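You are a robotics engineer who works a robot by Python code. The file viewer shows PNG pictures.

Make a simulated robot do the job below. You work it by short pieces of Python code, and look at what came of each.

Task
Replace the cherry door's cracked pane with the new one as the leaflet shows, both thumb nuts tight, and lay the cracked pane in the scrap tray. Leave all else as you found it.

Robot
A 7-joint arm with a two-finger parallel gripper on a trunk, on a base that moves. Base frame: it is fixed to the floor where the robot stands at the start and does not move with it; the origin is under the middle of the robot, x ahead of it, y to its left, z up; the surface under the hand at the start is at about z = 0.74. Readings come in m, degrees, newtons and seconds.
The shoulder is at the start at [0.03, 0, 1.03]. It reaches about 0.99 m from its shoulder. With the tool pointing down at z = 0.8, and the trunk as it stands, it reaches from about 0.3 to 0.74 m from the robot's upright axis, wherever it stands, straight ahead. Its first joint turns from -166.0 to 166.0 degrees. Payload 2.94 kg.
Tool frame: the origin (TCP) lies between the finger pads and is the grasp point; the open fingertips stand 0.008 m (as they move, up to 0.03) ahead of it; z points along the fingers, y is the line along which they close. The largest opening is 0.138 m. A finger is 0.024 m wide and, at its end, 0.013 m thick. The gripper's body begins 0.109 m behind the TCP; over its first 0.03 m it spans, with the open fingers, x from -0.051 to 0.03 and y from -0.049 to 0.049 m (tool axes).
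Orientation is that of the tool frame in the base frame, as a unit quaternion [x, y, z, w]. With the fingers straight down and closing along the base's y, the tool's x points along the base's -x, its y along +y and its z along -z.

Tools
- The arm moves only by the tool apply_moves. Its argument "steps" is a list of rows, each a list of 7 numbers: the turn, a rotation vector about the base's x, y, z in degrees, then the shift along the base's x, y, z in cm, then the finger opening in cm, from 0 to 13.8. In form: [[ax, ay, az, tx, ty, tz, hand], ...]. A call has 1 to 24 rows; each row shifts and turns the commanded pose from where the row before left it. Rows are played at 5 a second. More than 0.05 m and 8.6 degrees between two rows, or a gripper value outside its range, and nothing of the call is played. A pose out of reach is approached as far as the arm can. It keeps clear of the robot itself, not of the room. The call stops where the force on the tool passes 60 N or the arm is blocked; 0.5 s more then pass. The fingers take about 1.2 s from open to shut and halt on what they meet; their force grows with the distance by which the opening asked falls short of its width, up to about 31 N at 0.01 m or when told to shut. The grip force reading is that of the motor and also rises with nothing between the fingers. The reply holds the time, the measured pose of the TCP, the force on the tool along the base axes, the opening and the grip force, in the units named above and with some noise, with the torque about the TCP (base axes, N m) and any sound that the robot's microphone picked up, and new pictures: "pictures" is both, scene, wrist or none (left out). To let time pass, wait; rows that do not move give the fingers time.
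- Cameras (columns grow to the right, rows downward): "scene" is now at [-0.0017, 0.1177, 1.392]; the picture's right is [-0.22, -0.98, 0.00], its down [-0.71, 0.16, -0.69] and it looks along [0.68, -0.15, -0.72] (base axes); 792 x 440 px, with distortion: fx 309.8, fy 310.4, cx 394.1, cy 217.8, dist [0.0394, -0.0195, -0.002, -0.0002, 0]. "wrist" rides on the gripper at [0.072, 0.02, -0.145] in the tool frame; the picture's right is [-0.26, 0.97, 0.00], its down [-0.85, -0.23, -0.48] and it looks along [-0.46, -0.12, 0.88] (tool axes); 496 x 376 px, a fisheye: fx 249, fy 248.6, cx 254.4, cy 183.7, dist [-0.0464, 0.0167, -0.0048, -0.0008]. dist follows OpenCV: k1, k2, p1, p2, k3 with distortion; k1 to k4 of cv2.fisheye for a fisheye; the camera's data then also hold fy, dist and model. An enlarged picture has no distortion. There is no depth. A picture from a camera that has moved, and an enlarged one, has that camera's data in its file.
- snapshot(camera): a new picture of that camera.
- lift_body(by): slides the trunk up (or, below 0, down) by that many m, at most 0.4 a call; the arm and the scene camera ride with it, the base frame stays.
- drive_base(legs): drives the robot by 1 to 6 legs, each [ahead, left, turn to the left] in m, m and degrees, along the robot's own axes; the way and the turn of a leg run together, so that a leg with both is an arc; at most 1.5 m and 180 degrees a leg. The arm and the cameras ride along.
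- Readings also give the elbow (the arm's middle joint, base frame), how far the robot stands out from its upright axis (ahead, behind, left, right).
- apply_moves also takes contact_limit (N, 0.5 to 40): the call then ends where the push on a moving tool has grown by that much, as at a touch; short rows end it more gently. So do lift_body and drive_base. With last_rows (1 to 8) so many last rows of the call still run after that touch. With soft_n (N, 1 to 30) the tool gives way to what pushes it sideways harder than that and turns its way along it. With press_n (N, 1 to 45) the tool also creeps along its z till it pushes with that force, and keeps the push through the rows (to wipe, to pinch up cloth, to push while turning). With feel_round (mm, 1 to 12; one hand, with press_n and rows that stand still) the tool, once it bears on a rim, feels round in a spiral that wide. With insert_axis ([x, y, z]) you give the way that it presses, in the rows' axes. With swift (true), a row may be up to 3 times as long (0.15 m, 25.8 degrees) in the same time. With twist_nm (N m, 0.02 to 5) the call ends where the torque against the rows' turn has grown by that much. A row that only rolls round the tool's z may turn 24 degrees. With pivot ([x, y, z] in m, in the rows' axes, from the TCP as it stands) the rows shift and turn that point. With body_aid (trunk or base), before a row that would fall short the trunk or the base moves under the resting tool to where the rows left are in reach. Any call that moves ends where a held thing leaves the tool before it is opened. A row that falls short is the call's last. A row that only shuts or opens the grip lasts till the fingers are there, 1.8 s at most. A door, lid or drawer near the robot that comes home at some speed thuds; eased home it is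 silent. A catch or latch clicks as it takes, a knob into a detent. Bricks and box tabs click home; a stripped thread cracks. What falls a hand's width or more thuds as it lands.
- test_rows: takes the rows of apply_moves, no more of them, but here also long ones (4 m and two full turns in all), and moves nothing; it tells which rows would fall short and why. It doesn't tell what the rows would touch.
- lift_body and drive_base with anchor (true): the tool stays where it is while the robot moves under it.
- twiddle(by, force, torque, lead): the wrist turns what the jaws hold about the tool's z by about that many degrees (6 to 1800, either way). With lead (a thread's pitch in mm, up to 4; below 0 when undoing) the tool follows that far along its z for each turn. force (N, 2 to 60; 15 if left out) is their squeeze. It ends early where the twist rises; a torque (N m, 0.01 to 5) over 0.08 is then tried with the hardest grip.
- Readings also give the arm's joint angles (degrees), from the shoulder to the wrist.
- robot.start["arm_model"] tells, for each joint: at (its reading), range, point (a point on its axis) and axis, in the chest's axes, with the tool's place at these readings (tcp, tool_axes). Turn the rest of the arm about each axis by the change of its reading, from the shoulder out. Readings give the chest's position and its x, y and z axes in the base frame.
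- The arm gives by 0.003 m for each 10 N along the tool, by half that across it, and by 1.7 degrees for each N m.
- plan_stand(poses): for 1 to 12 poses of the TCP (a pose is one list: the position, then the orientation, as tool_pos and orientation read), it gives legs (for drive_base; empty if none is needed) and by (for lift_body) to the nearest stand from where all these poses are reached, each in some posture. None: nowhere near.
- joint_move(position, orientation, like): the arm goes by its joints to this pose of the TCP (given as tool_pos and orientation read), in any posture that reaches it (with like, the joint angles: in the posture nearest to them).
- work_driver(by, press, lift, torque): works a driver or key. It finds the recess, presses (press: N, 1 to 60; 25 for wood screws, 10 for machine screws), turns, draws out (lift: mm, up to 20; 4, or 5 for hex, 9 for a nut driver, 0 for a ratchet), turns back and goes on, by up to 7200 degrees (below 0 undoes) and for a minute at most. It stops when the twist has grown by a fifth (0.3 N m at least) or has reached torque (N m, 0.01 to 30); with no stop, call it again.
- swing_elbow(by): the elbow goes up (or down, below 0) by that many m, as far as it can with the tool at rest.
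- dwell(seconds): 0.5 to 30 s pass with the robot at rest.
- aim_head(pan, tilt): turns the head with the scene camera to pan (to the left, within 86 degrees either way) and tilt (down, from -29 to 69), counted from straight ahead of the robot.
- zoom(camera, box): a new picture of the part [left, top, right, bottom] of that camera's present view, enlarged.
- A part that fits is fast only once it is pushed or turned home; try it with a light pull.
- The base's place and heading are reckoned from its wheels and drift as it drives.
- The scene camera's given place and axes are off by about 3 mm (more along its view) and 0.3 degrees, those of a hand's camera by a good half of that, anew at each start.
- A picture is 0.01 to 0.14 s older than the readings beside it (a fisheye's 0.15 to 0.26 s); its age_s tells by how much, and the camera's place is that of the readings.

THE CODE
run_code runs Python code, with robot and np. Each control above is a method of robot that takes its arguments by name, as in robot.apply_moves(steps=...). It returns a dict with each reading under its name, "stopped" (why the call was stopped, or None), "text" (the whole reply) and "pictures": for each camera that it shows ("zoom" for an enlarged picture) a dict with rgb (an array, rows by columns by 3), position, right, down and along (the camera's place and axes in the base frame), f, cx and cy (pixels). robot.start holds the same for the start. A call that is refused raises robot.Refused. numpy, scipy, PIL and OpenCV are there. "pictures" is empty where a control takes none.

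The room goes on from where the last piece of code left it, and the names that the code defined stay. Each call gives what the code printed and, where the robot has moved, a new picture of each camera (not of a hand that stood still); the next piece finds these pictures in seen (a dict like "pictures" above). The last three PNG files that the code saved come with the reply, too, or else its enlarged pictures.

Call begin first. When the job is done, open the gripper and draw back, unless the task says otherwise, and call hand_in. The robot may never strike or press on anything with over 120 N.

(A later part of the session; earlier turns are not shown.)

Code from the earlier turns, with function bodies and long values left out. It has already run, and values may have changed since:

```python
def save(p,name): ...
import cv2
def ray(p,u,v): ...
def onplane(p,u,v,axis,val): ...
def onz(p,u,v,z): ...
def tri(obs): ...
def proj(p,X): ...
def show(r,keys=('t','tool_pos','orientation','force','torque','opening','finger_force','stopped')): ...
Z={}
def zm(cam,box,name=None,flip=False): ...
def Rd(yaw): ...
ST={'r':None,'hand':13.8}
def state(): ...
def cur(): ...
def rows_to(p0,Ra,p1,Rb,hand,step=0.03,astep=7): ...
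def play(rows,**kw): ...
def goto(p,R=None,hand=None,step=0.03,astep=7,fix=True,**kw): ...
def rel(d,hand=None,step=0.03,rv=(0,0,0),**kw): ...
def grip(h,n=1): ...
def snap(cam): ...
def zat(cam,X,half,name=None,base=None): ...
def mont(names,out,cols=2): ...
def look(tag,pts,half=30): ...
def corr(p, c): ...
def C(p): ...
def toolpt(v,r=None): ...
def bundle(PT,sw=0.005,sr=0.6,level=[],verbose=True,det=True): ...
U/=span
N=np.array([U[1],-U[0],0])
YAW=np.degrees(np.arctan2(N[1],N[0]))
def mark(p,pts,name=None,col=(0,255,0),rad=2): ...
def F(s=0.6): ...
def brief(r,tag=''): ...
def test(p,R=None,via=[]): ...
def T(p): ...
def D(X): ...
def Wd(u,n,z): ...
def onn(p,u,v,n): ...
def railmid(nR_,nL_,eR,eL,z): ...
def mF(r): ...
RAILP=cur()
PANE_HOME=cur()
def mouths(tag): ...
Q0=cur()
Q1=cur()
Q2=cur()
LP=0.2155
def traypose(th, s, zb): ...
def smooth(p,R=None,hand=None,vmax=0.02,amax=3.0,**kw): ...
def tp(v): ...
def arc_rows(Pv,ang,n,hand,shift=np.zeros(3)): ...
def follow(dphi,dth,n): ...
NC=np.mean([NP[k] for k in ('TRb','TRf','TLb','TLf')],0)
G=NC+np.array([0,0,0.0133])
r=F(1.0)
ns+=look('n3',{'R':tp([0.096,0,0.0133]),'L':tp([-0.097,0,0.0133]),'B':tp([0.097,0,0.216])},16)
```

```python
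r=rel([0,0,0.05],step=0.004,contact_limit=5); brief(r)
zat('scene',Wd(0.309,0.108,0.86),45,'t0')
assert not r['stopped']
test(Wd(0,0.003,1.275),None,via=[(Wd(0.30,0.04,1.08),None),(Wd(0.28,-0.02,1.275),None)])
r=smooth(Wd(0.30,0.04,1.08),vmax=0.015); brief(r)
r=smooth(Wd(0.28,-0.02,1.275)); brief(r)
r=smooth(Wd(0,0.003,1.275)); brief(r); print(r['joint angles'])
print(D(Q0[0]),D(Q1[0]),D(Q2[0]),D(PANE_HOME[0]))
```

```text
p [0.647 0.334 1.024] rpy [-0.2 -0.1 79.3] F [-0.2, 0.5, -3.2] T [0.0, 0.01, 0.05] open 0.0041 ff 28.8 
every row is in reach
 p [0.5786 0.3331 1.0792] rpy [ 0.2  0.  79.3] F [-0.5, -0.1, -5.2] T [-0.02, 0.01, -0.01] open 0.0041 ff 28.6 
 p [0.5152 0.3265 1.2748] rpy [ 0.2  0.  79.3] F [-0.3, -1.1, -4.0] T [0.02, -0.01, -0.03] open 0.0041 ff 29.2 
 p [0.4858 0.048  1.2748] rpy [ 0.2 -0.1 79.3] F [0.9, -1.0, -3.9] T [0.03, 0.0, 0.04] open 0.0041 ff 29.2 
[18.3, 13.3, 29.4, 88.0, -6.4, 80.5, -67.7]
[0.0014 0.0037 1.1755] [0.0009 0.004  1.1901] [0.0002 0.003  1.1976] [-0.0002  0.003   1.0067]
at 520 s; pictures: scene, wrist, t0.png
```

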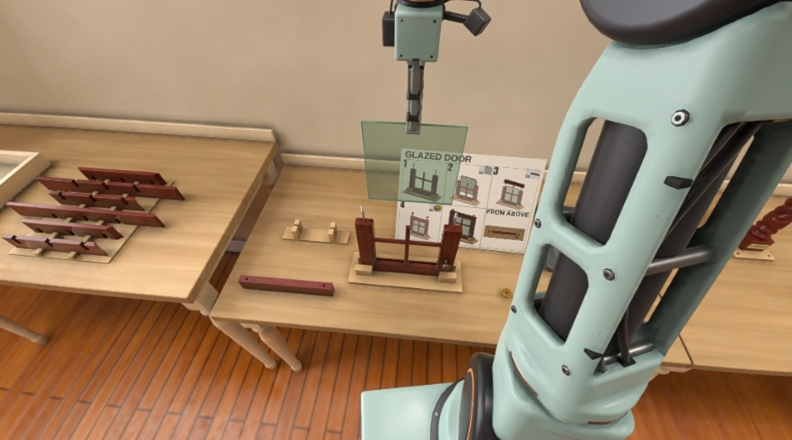

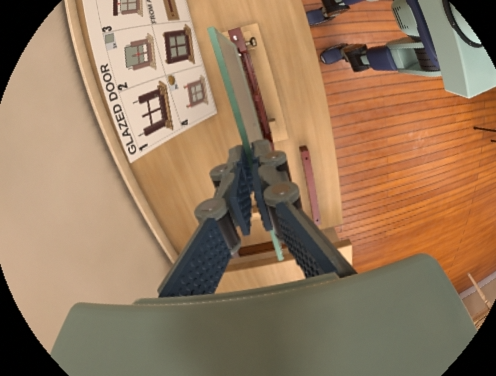

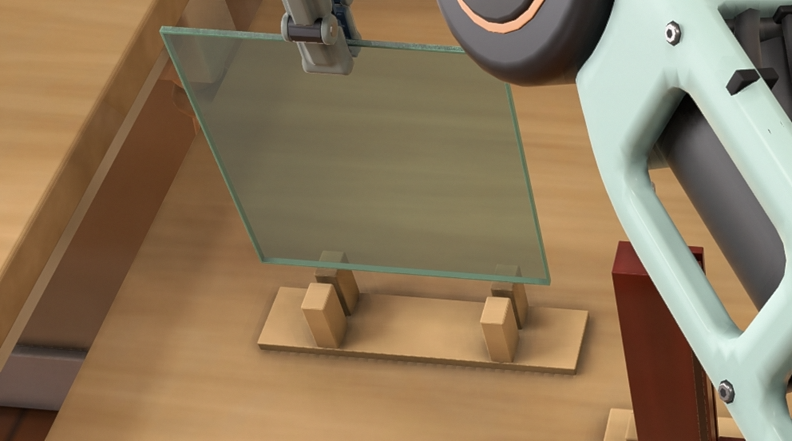

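```python
r=robot.lift_body(by=-0.05); ST['r']=r; brief(r); print(r['chest position'])
r=goto(Wd(0.0005,0.0033,1.198),Rd(79.25),step=0.005,contact_limit=3); brief(F())
def mouths2(tag):
    for s,ref in (('sL','q2sL'),('sR','q2sR')):
        zat('scene',Wd(0.097 if s=='sL' else -0.097,0.002,0.978),10,tag+s)
    look(tag,{'R':Wd(-0.095,0.002,0.977)},12)
mouths2('i0'); zat('scene',Wd(0,0,1.08),60,'i0all')
mont(['q2sL','q2sR','i0sL','i0sR'],'m.png'); mont(['q2R','i0R'],'m2.png'); mont(['q1all','i0all'],'m3.png')
```

```text
p [0.4857 0.0475 1.2274] rpy [ 0.2 -0.1 79.3] F [0.6, 0.4, -3.9] T [0.0, 0.0, -0.01] open 0.0041 ff 29.0 
[0.0006, -0.0002, 1.1796]
 p [0.4851 0.0482 1.1982] rpy [ 0.2 -0.1 79.3] F [0.6, -1.0, -3.8] T [0.02, 0.02, 0.01] open 0.0041 ff 29.0
at 525 s; pictures: scene, wrist, m.png, m2.png, m3.png
```

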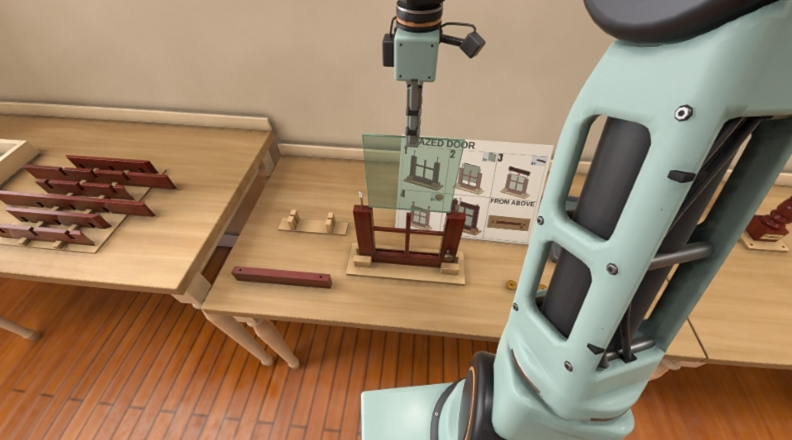

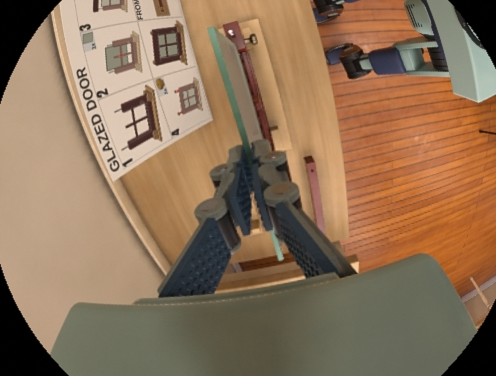

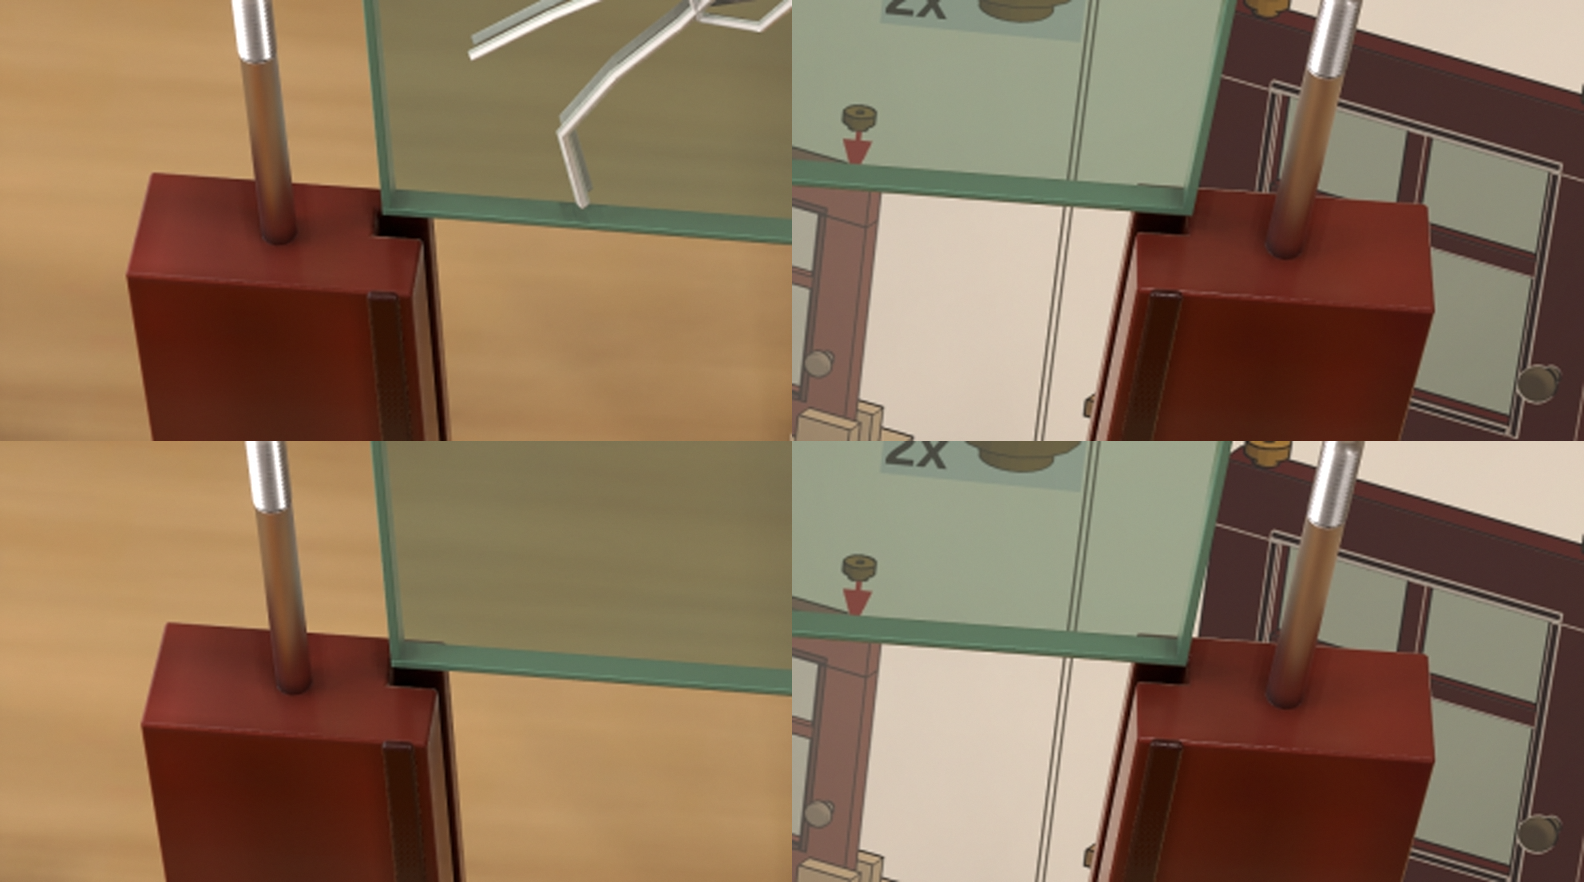

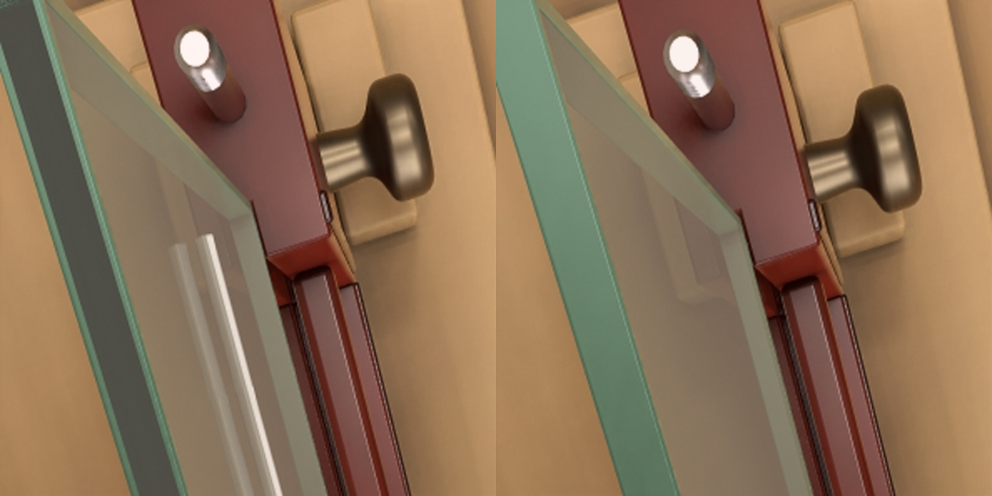

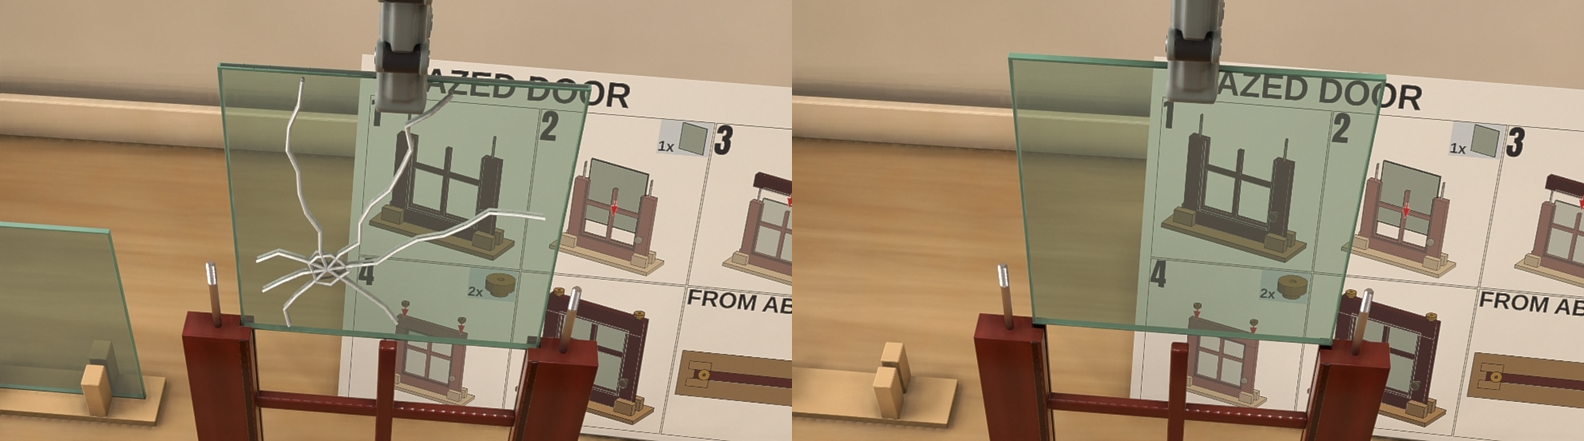

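```python
r=rel([0,0,-0.0055],step=0.001,contact_limit=2); brief(r)
mouths2('i1')
mont(['q1sL','q1sR','i1sL','i1sR'],'m.png'); mont(['q1R','i1R'],'m2.png')
```

```text
p [0.4853 0.0482 1.1919] rpy [ 0.2 -0.1 79.3] F [-0.4, -0.1, -3.2] T [-0.01, -0.04, 0.03] open 0.0041 ff 29.0
at 527 s; pictures: scene, wrist, i1sR.png, m.png, m2.png
```

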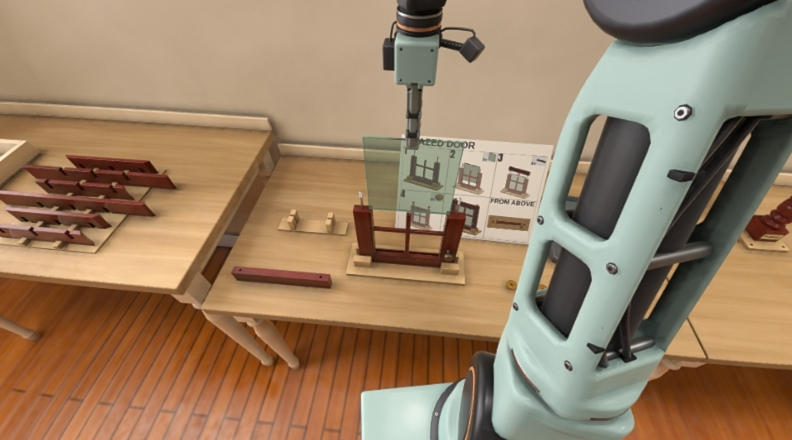

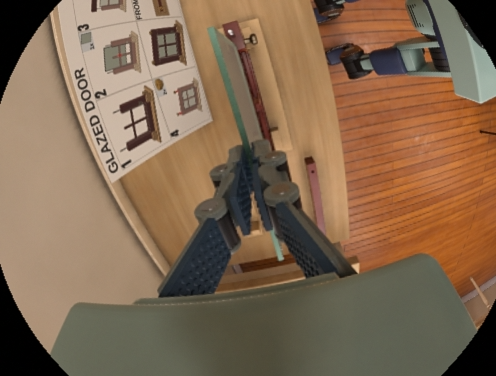

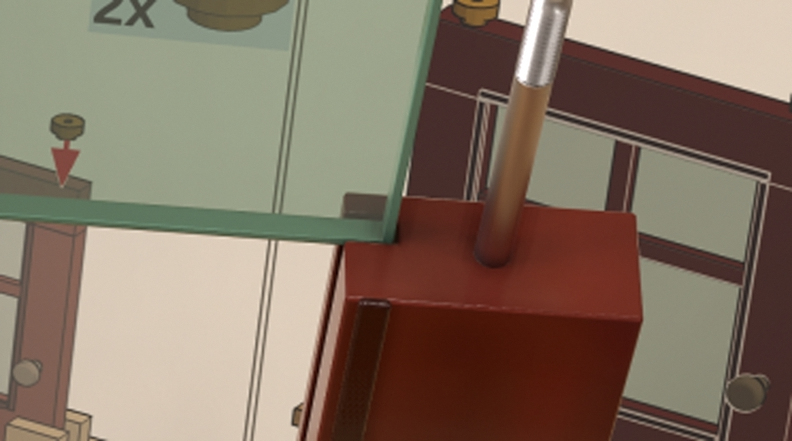

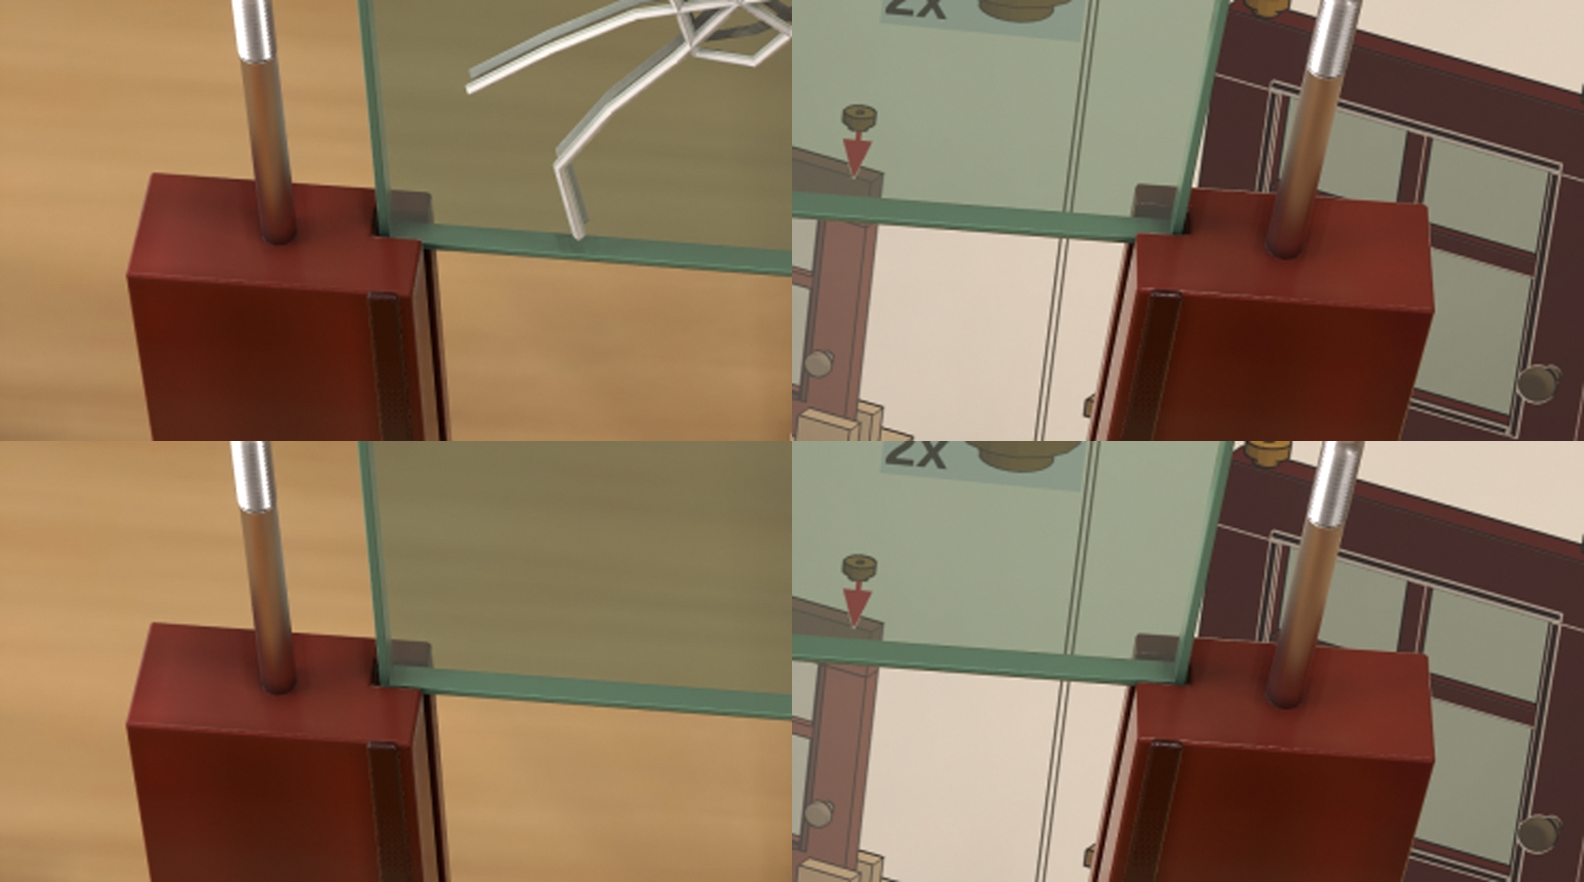

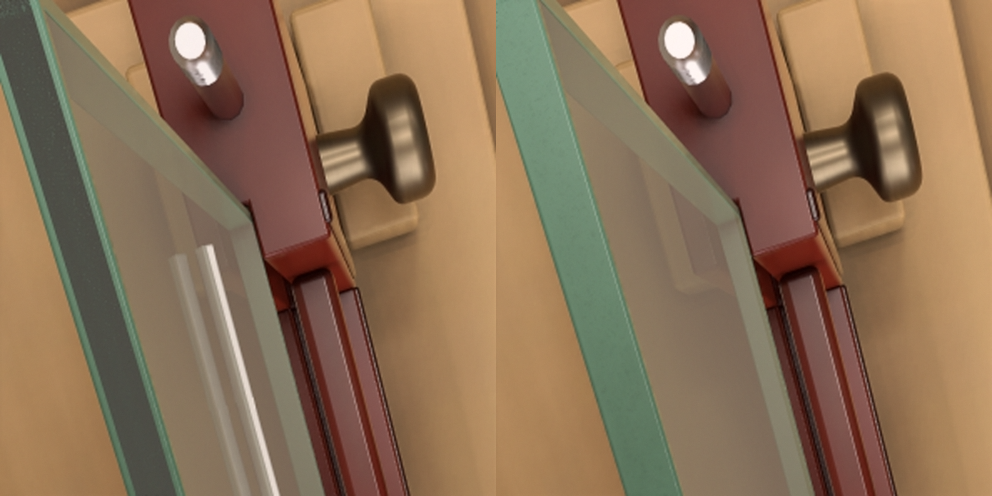

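```python
r=rel(0.0003*N)
r=rel([0,0,-0.018],step=0.001,contact_limit=2); brief(r); r=F(0.8); print(mF(r))
mouths2('i2')
mont(['q0sL','q0sR','i2sL','i2sR'],'m.png'); mont(['q0R','i2R'],'m2.png'); zat('scene',Wd(0,0,1.03),60,'t1')
```

```text
p [0.4864 0.0491 1.1754] rpy [ 0.2 -0.1 79.3] F [-0.5, 0.5, -4.0] T [-0.03, 0.02, 0.03] open 0.0041 ff 28.6 
[0.03, 0.12, -3.88]
at 533 s; pictures: scene, wrist, m.png, m2.png, t1.png
```

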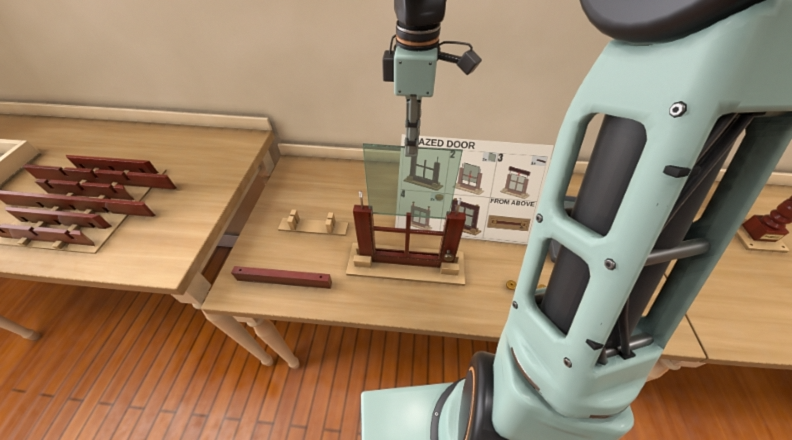

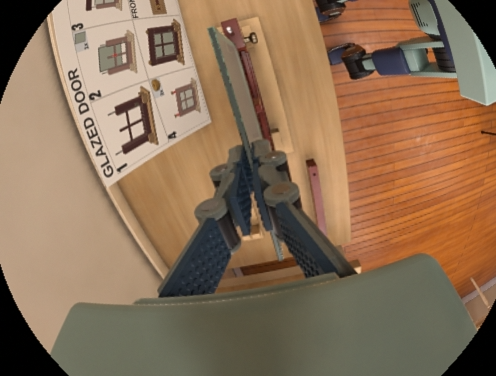

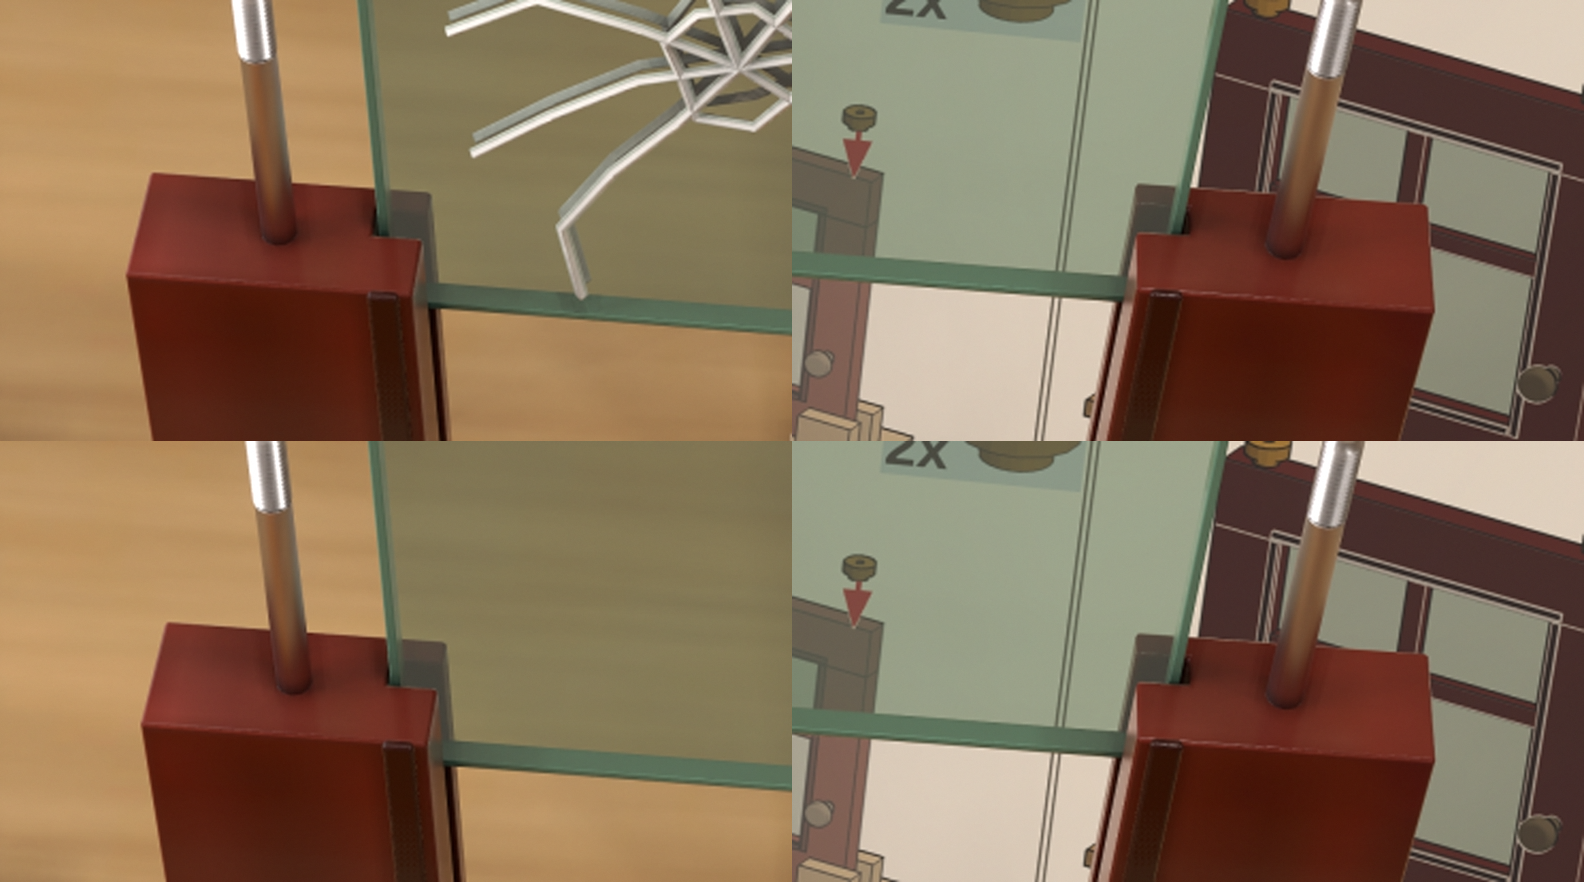

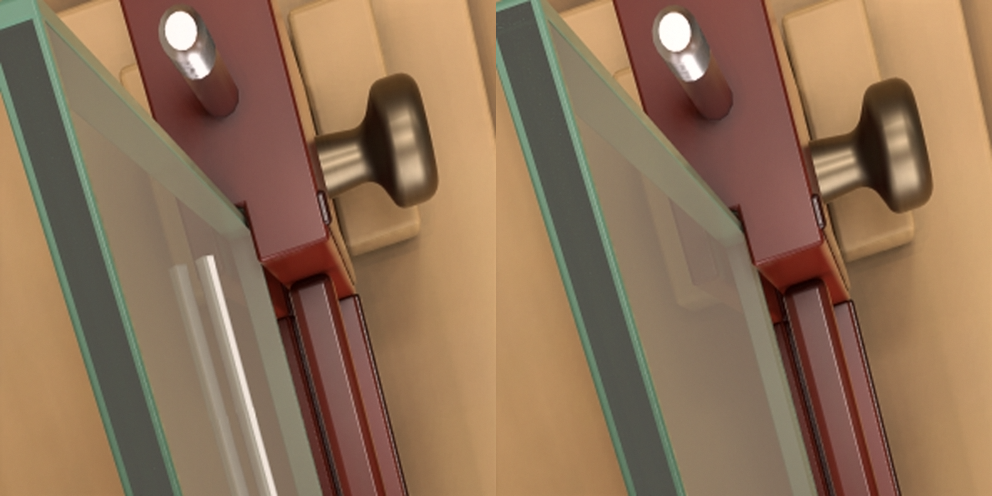

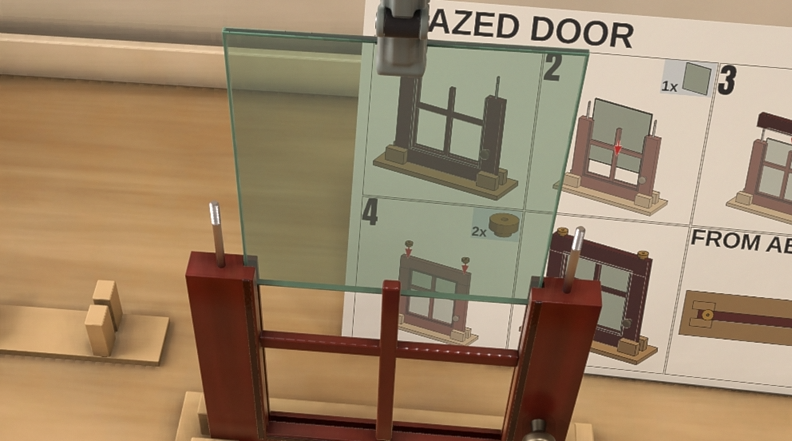

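```python
for k in range(3):
    r=rel([0,0,-0.048],step=0.004,contact_limit=3); st=r['stopped']; r=F(0.6); brief(r); print(mF(r))
    if st: break
if not st:
    r=rel([0,0,-0.03],step=0.00125,contact_limit=4.5); brief(r); r=F(0.8); print(mF(r))
ns=look('i3',{'R':Wd(-0.095,0.002,0.99),'L':Wd(0.095,0.002,0.99)},22); mont(['p2R','p2L']+ns,'m.png')
zat('scene',Wd(0,0,0.98),40,'t1')
```

```text
p [0.4863 0.0482 1.1286] rpy [ 0.2 -0.1 79.3] F [-0.1, 0.5, -4.1] T [0.03, 0.01, 0.0] open 0.0041 ff 28.5 
[-0.08, -0.14, -4.09]
 p [0.485  0.0478 1.0781] rpy [ 0.2 -0.1 79.3] F [0.4, -0.2, -4.3] T [-0.01, -0.04, 0.03] open 0.0041 ff 29.1 
[0.29, -0.09, -3.72]
 p [0.4853 0.0482 1.0309] rpy [ 0.1 -0.1 79.3] F [1.2, 0.5, -4.0] T [0.03, -0.08, 0.03] open 0.0041 ff 28.6 
[1.91, 0.11, -4.29]
STOPPED stopped in row 23: the force on the tool changed by as much as was asked; the commanded pose now lies on the row's line, as far along as the tool got
 p [0.4851 0.0484 1.0067] rpy [ 0.2 -0.1 79.3] F [0.6, -0.7, -1.9] T [0.06, -0.03, -0.03] open 0.0041 ff 28.9 stopped in row 23: the force on the tool changed by as much as was asked; the commanded pose now lies on the row's line, as far along as the tool got
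[-0.15, -0.33, -2.77]
at 550 s; pictures: scene, wrist, m.png, t1.png
```

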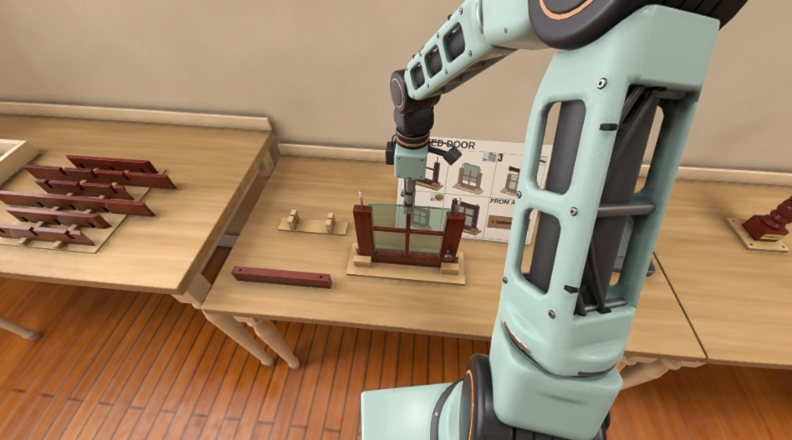

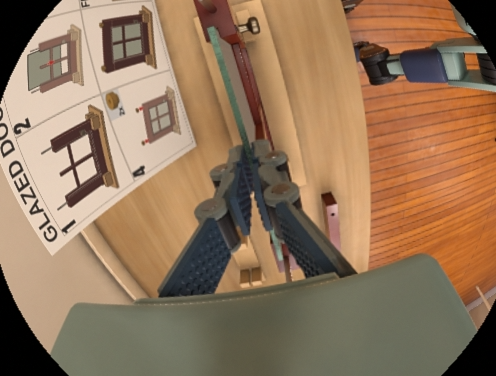

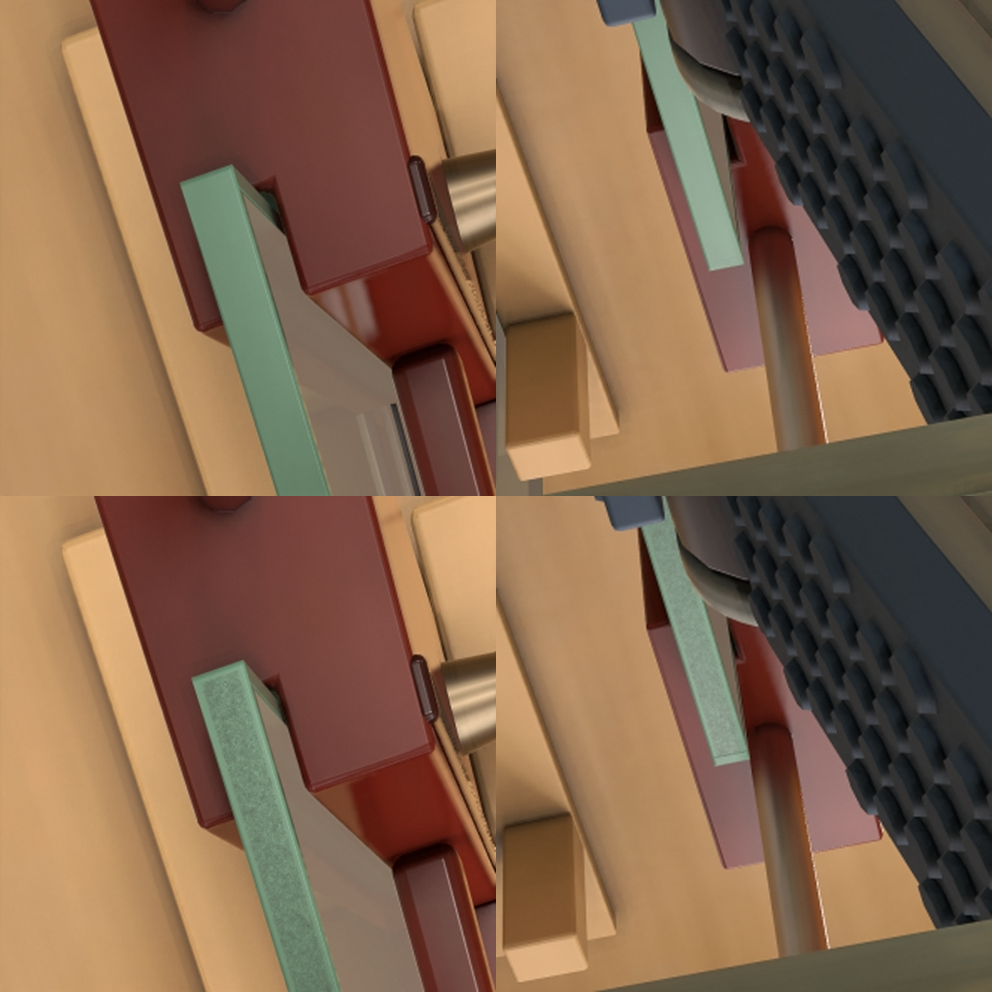

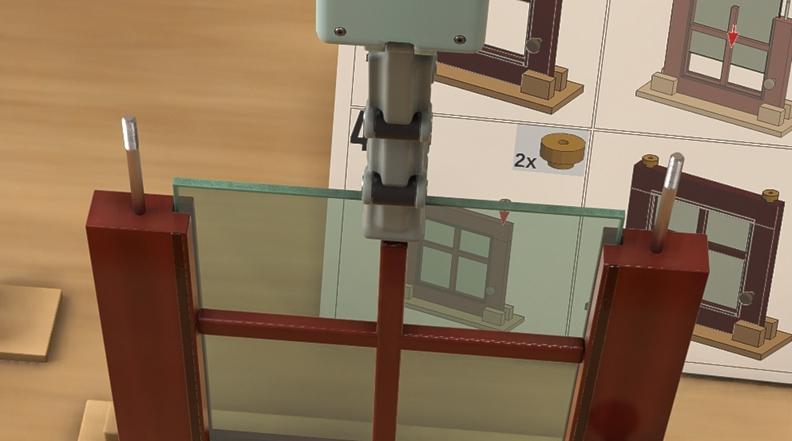

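```python
r=rel(0.0004*N+np.array([0,0,-0.0006])); r=F(0.8); print(mF(r))
r=play([[0,0,0,0,0,0,h] for h in (0.5,0.9,1.4,2.0)]); brief(F())
r=rel([0,0,0.04],step=0.008); 
r=goto(Wd(0,0,1.10),Rd(YAW+90),hand=5.0); brief(r)
ns=look('i4',{'R':Wd(-0.10,0,0.98),'L':Wd(0.10,0,0.98)},22); mont(['p0R','p0L']+ns,'m.png')
zat('scene',Wd(0,0,0.98),40,'t1'); mont(['pt','t1'],'m2.png')
```

```text
[0.17, -0.49, -0.29]
 p [0.485  0.0479 1.0049] rpy [ 0.1 -0.1 79.3] F [-0.1, 0.3, 0.4] T [-0.01, 0.01, 0.0] open 0.0196 ff 0.1 
 p [0.4819 0.0463 1.0995] rpy [ 0.1  0.1 79.3] F [-0.1, 0.0, -0.1] T [-0.02, 0.0, -0.02] open 0.0495 ff 0.0
at 556 s; pictures: scene, wrist, m.png, t1.png, m2.png
```

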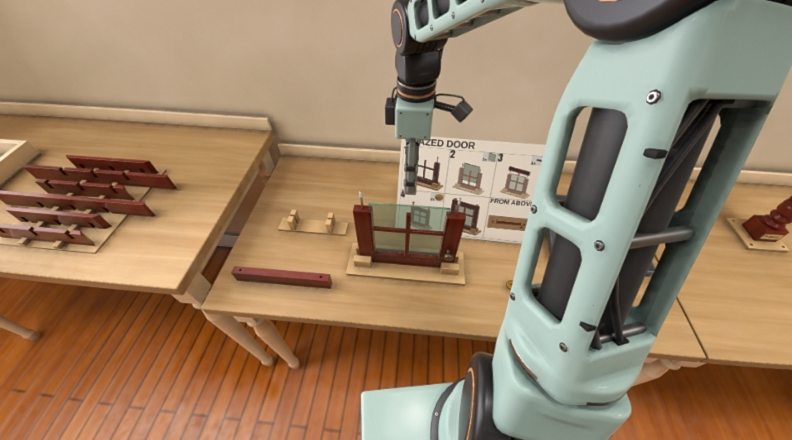

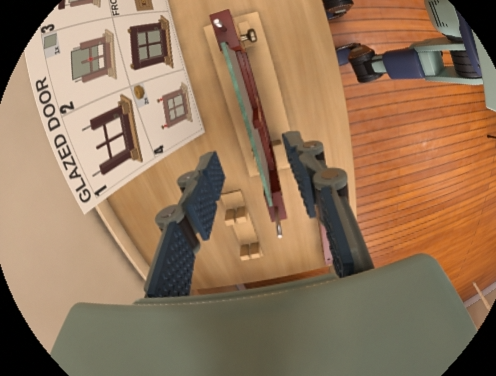

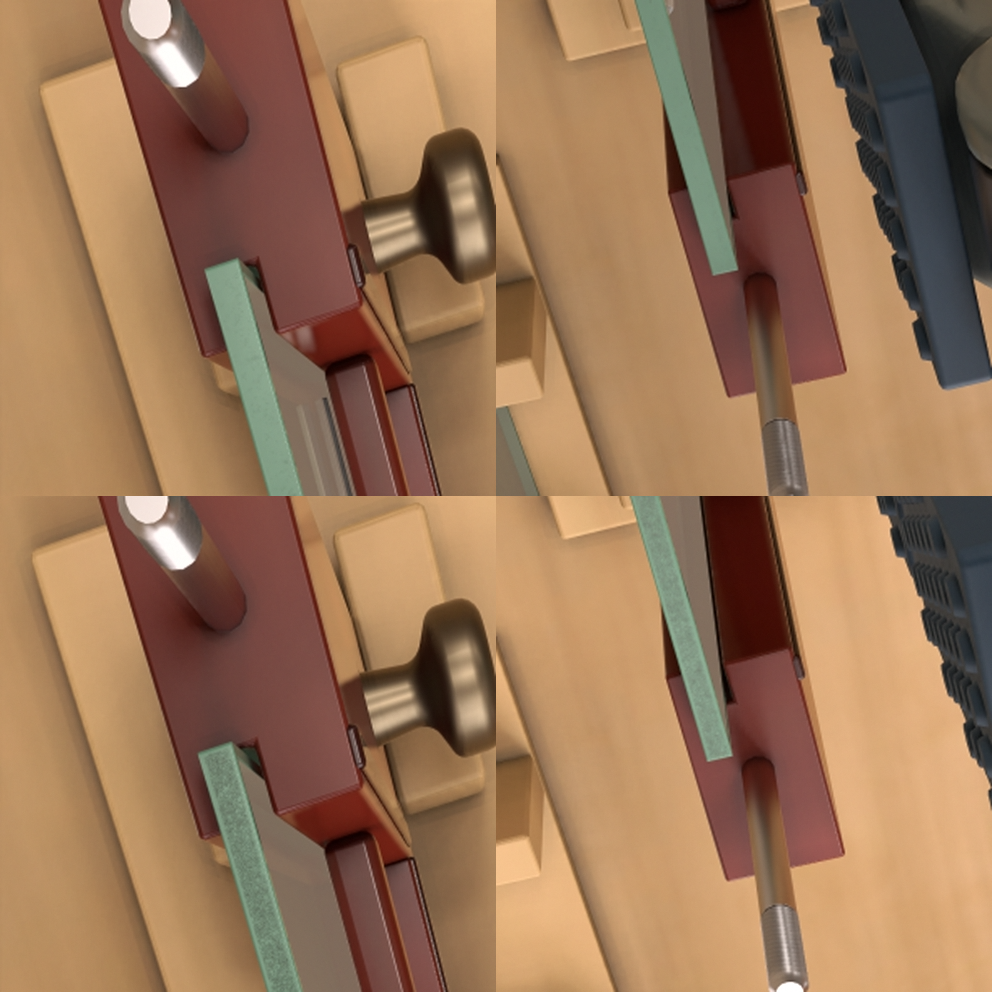

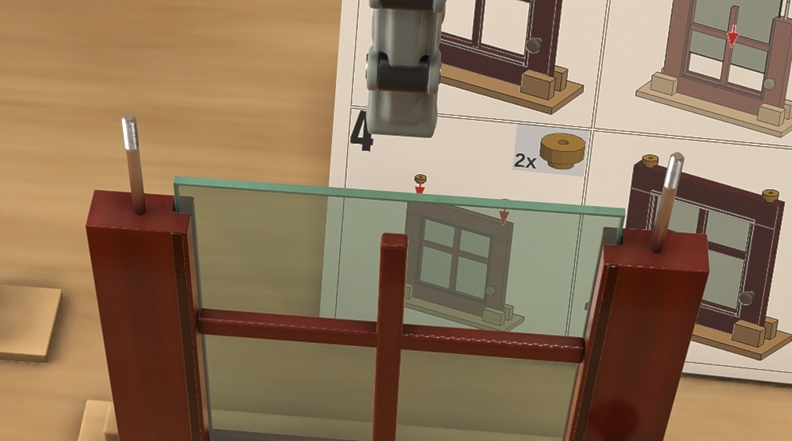

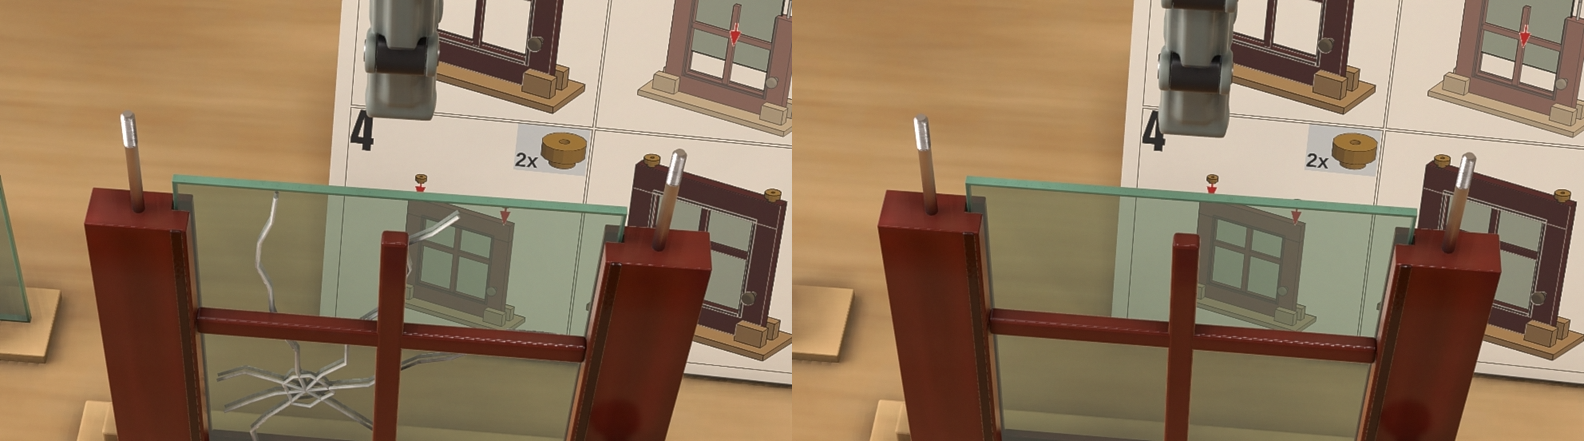

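```python
rp=RAILP[0].copy()
r=goto([rp[0],rp[1],1.11],Rd(79.3),fix=False)
r=goto([rp[0],rp[1],0.87],Rd(79.3)); brief(r)
ns=look('rq0',{'R':tp([0.1127,0,0.085]),'L':tp([-0.1127,0,0.085])},18)
r=goto([rp[0],rp[1],0.7825],Rd(79.3),step=0.006,contact_limit=3); brief(r)
ns+=look('rq',{'R':toolpt([0.1127,0,-0.002]),'L':toolpt([-0.1127,0,-0.002])},25); mont(ns,'m.png')
```

```text
p [0.4574 0.3992 0.871 ] rpy [-0.2  0.1 79.4] F [-0.2, -0.5, 0.1] T [0.01, 0.04, 0.02] open 0.0495 ff 0.0 
 p [0.4572 0.3995 0.7814] rpy [-0.1 -0.1 79. ] F [-0.1, 0.0, 0.4] T [-0.01, -0.01, -0.03] open 0.0495 ff 0.0
at 567 s; pictures: scene, wrist, m.png
```

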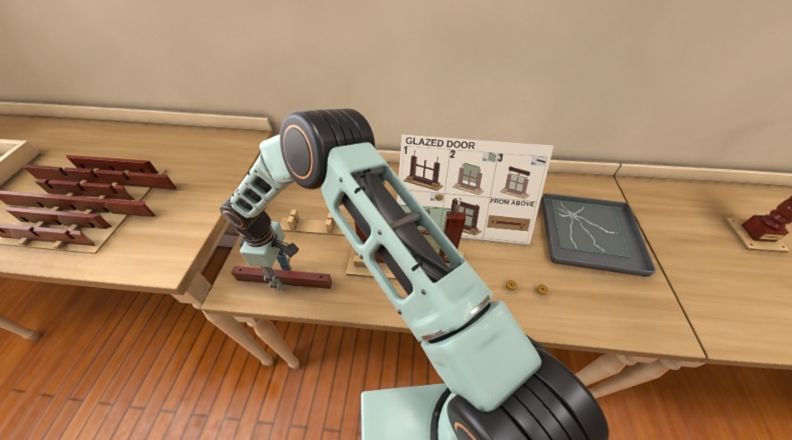

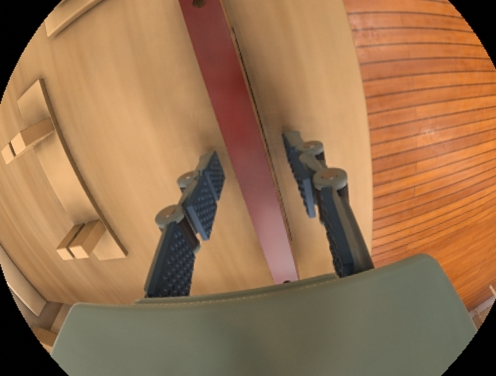

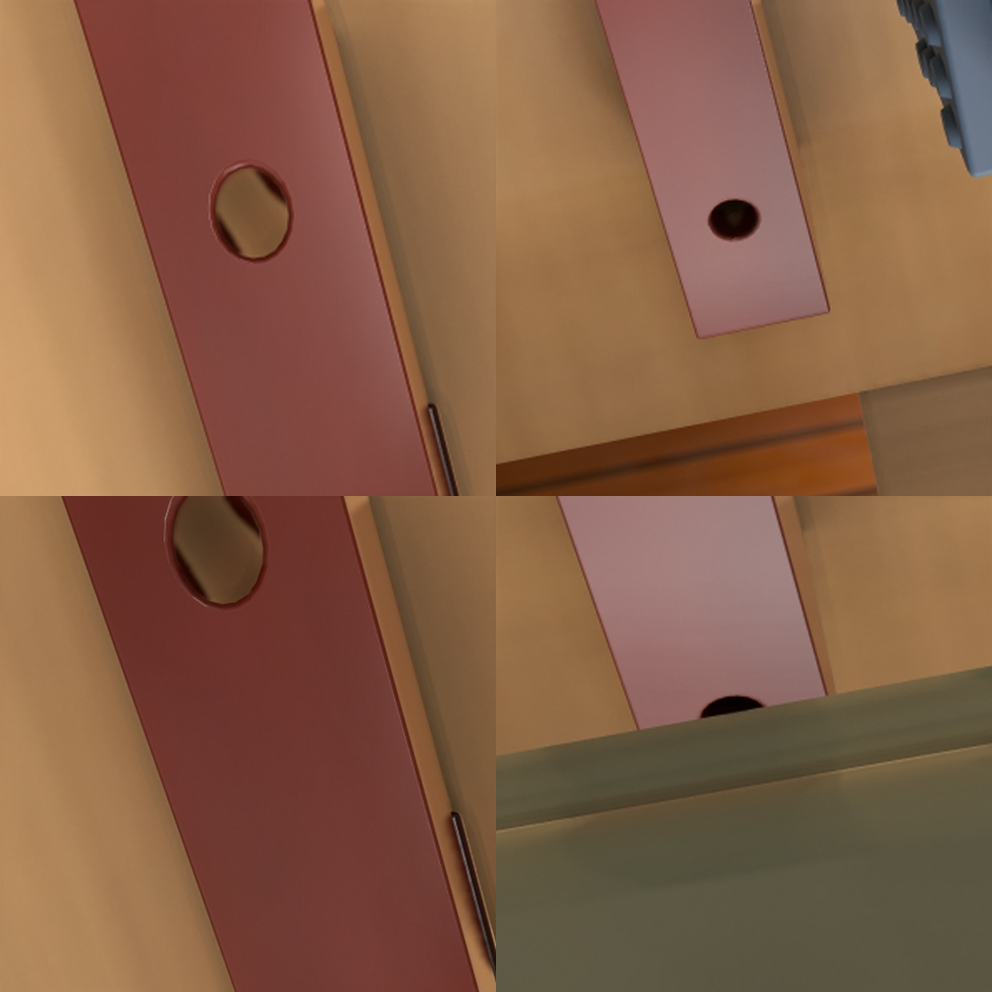

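```python
print(onz(T('rqR'),216,52,-0.003)*1000,onz(T('r3R'),213,51,-0.002)*1000,onz(T('rq0R'),251,211,0.087)*1000,onz(T('rq0L'),238,220,0.087)*1000)
r=rel([0,0,0.0005],rv=[0,0,0.2])
grip(2.8); grip(0); r=F(1.0); brief(r); print(mF(r))
r=rel([0,0,0.02],step=0.003,contact_limit=6); r=F(0.8); brief(r); print(mF(r))
def like(p,ref):
    if isinstance(p,str): p=Z[p]
    if isinstance(ref,str): ref=Z[ref]
    s=ref['f']/p['f']; M=np.array([[s,0,ref['cx']-s*p['cx']],[0,s,ref['cy']-s*p['cy']]])
    return cv2.warpAffine(p['rgb'],M,ref['rgb'].shape[1::-1])
ns=look('rr',{'R':toolpt([0.1127,0,-0.002]),'L':toolpt([-0.1127,0,-0.002])},25)
a=like('rrR','r3R'); b=like('rrL','r3L')
mont([Z['r3R']['rgb'],Z['r3L']['rgb'],a,b],'m.png')
```

```text
[112.0688   0.0991  -3.    ] [112.5266  -0.2576  -2.    ] [113.1603   0.554   87.    ] [-112.2742    0.7934   87.    ]
 p [0.4567 0.3993 0.783 ] rpy [ 0.  -0.2 79.1] F [0.3, 1.3, -0.7] T [0.01, 0.03, 0.0] open 0.0219 ff 30.8 
[-0.2, 0.09, 0.45]
 p [0.4579 0.3988 0.8032] rpy [ 0.  -0.2 79. ] F [-0.1, -0.2, -2.1] T [0.05, 0.02, 0.02] open 0.0219 ff 31.2 
[-0.44, -0.11, -1.38]
at 573 s; pictures: scene, wrist, m.png
```

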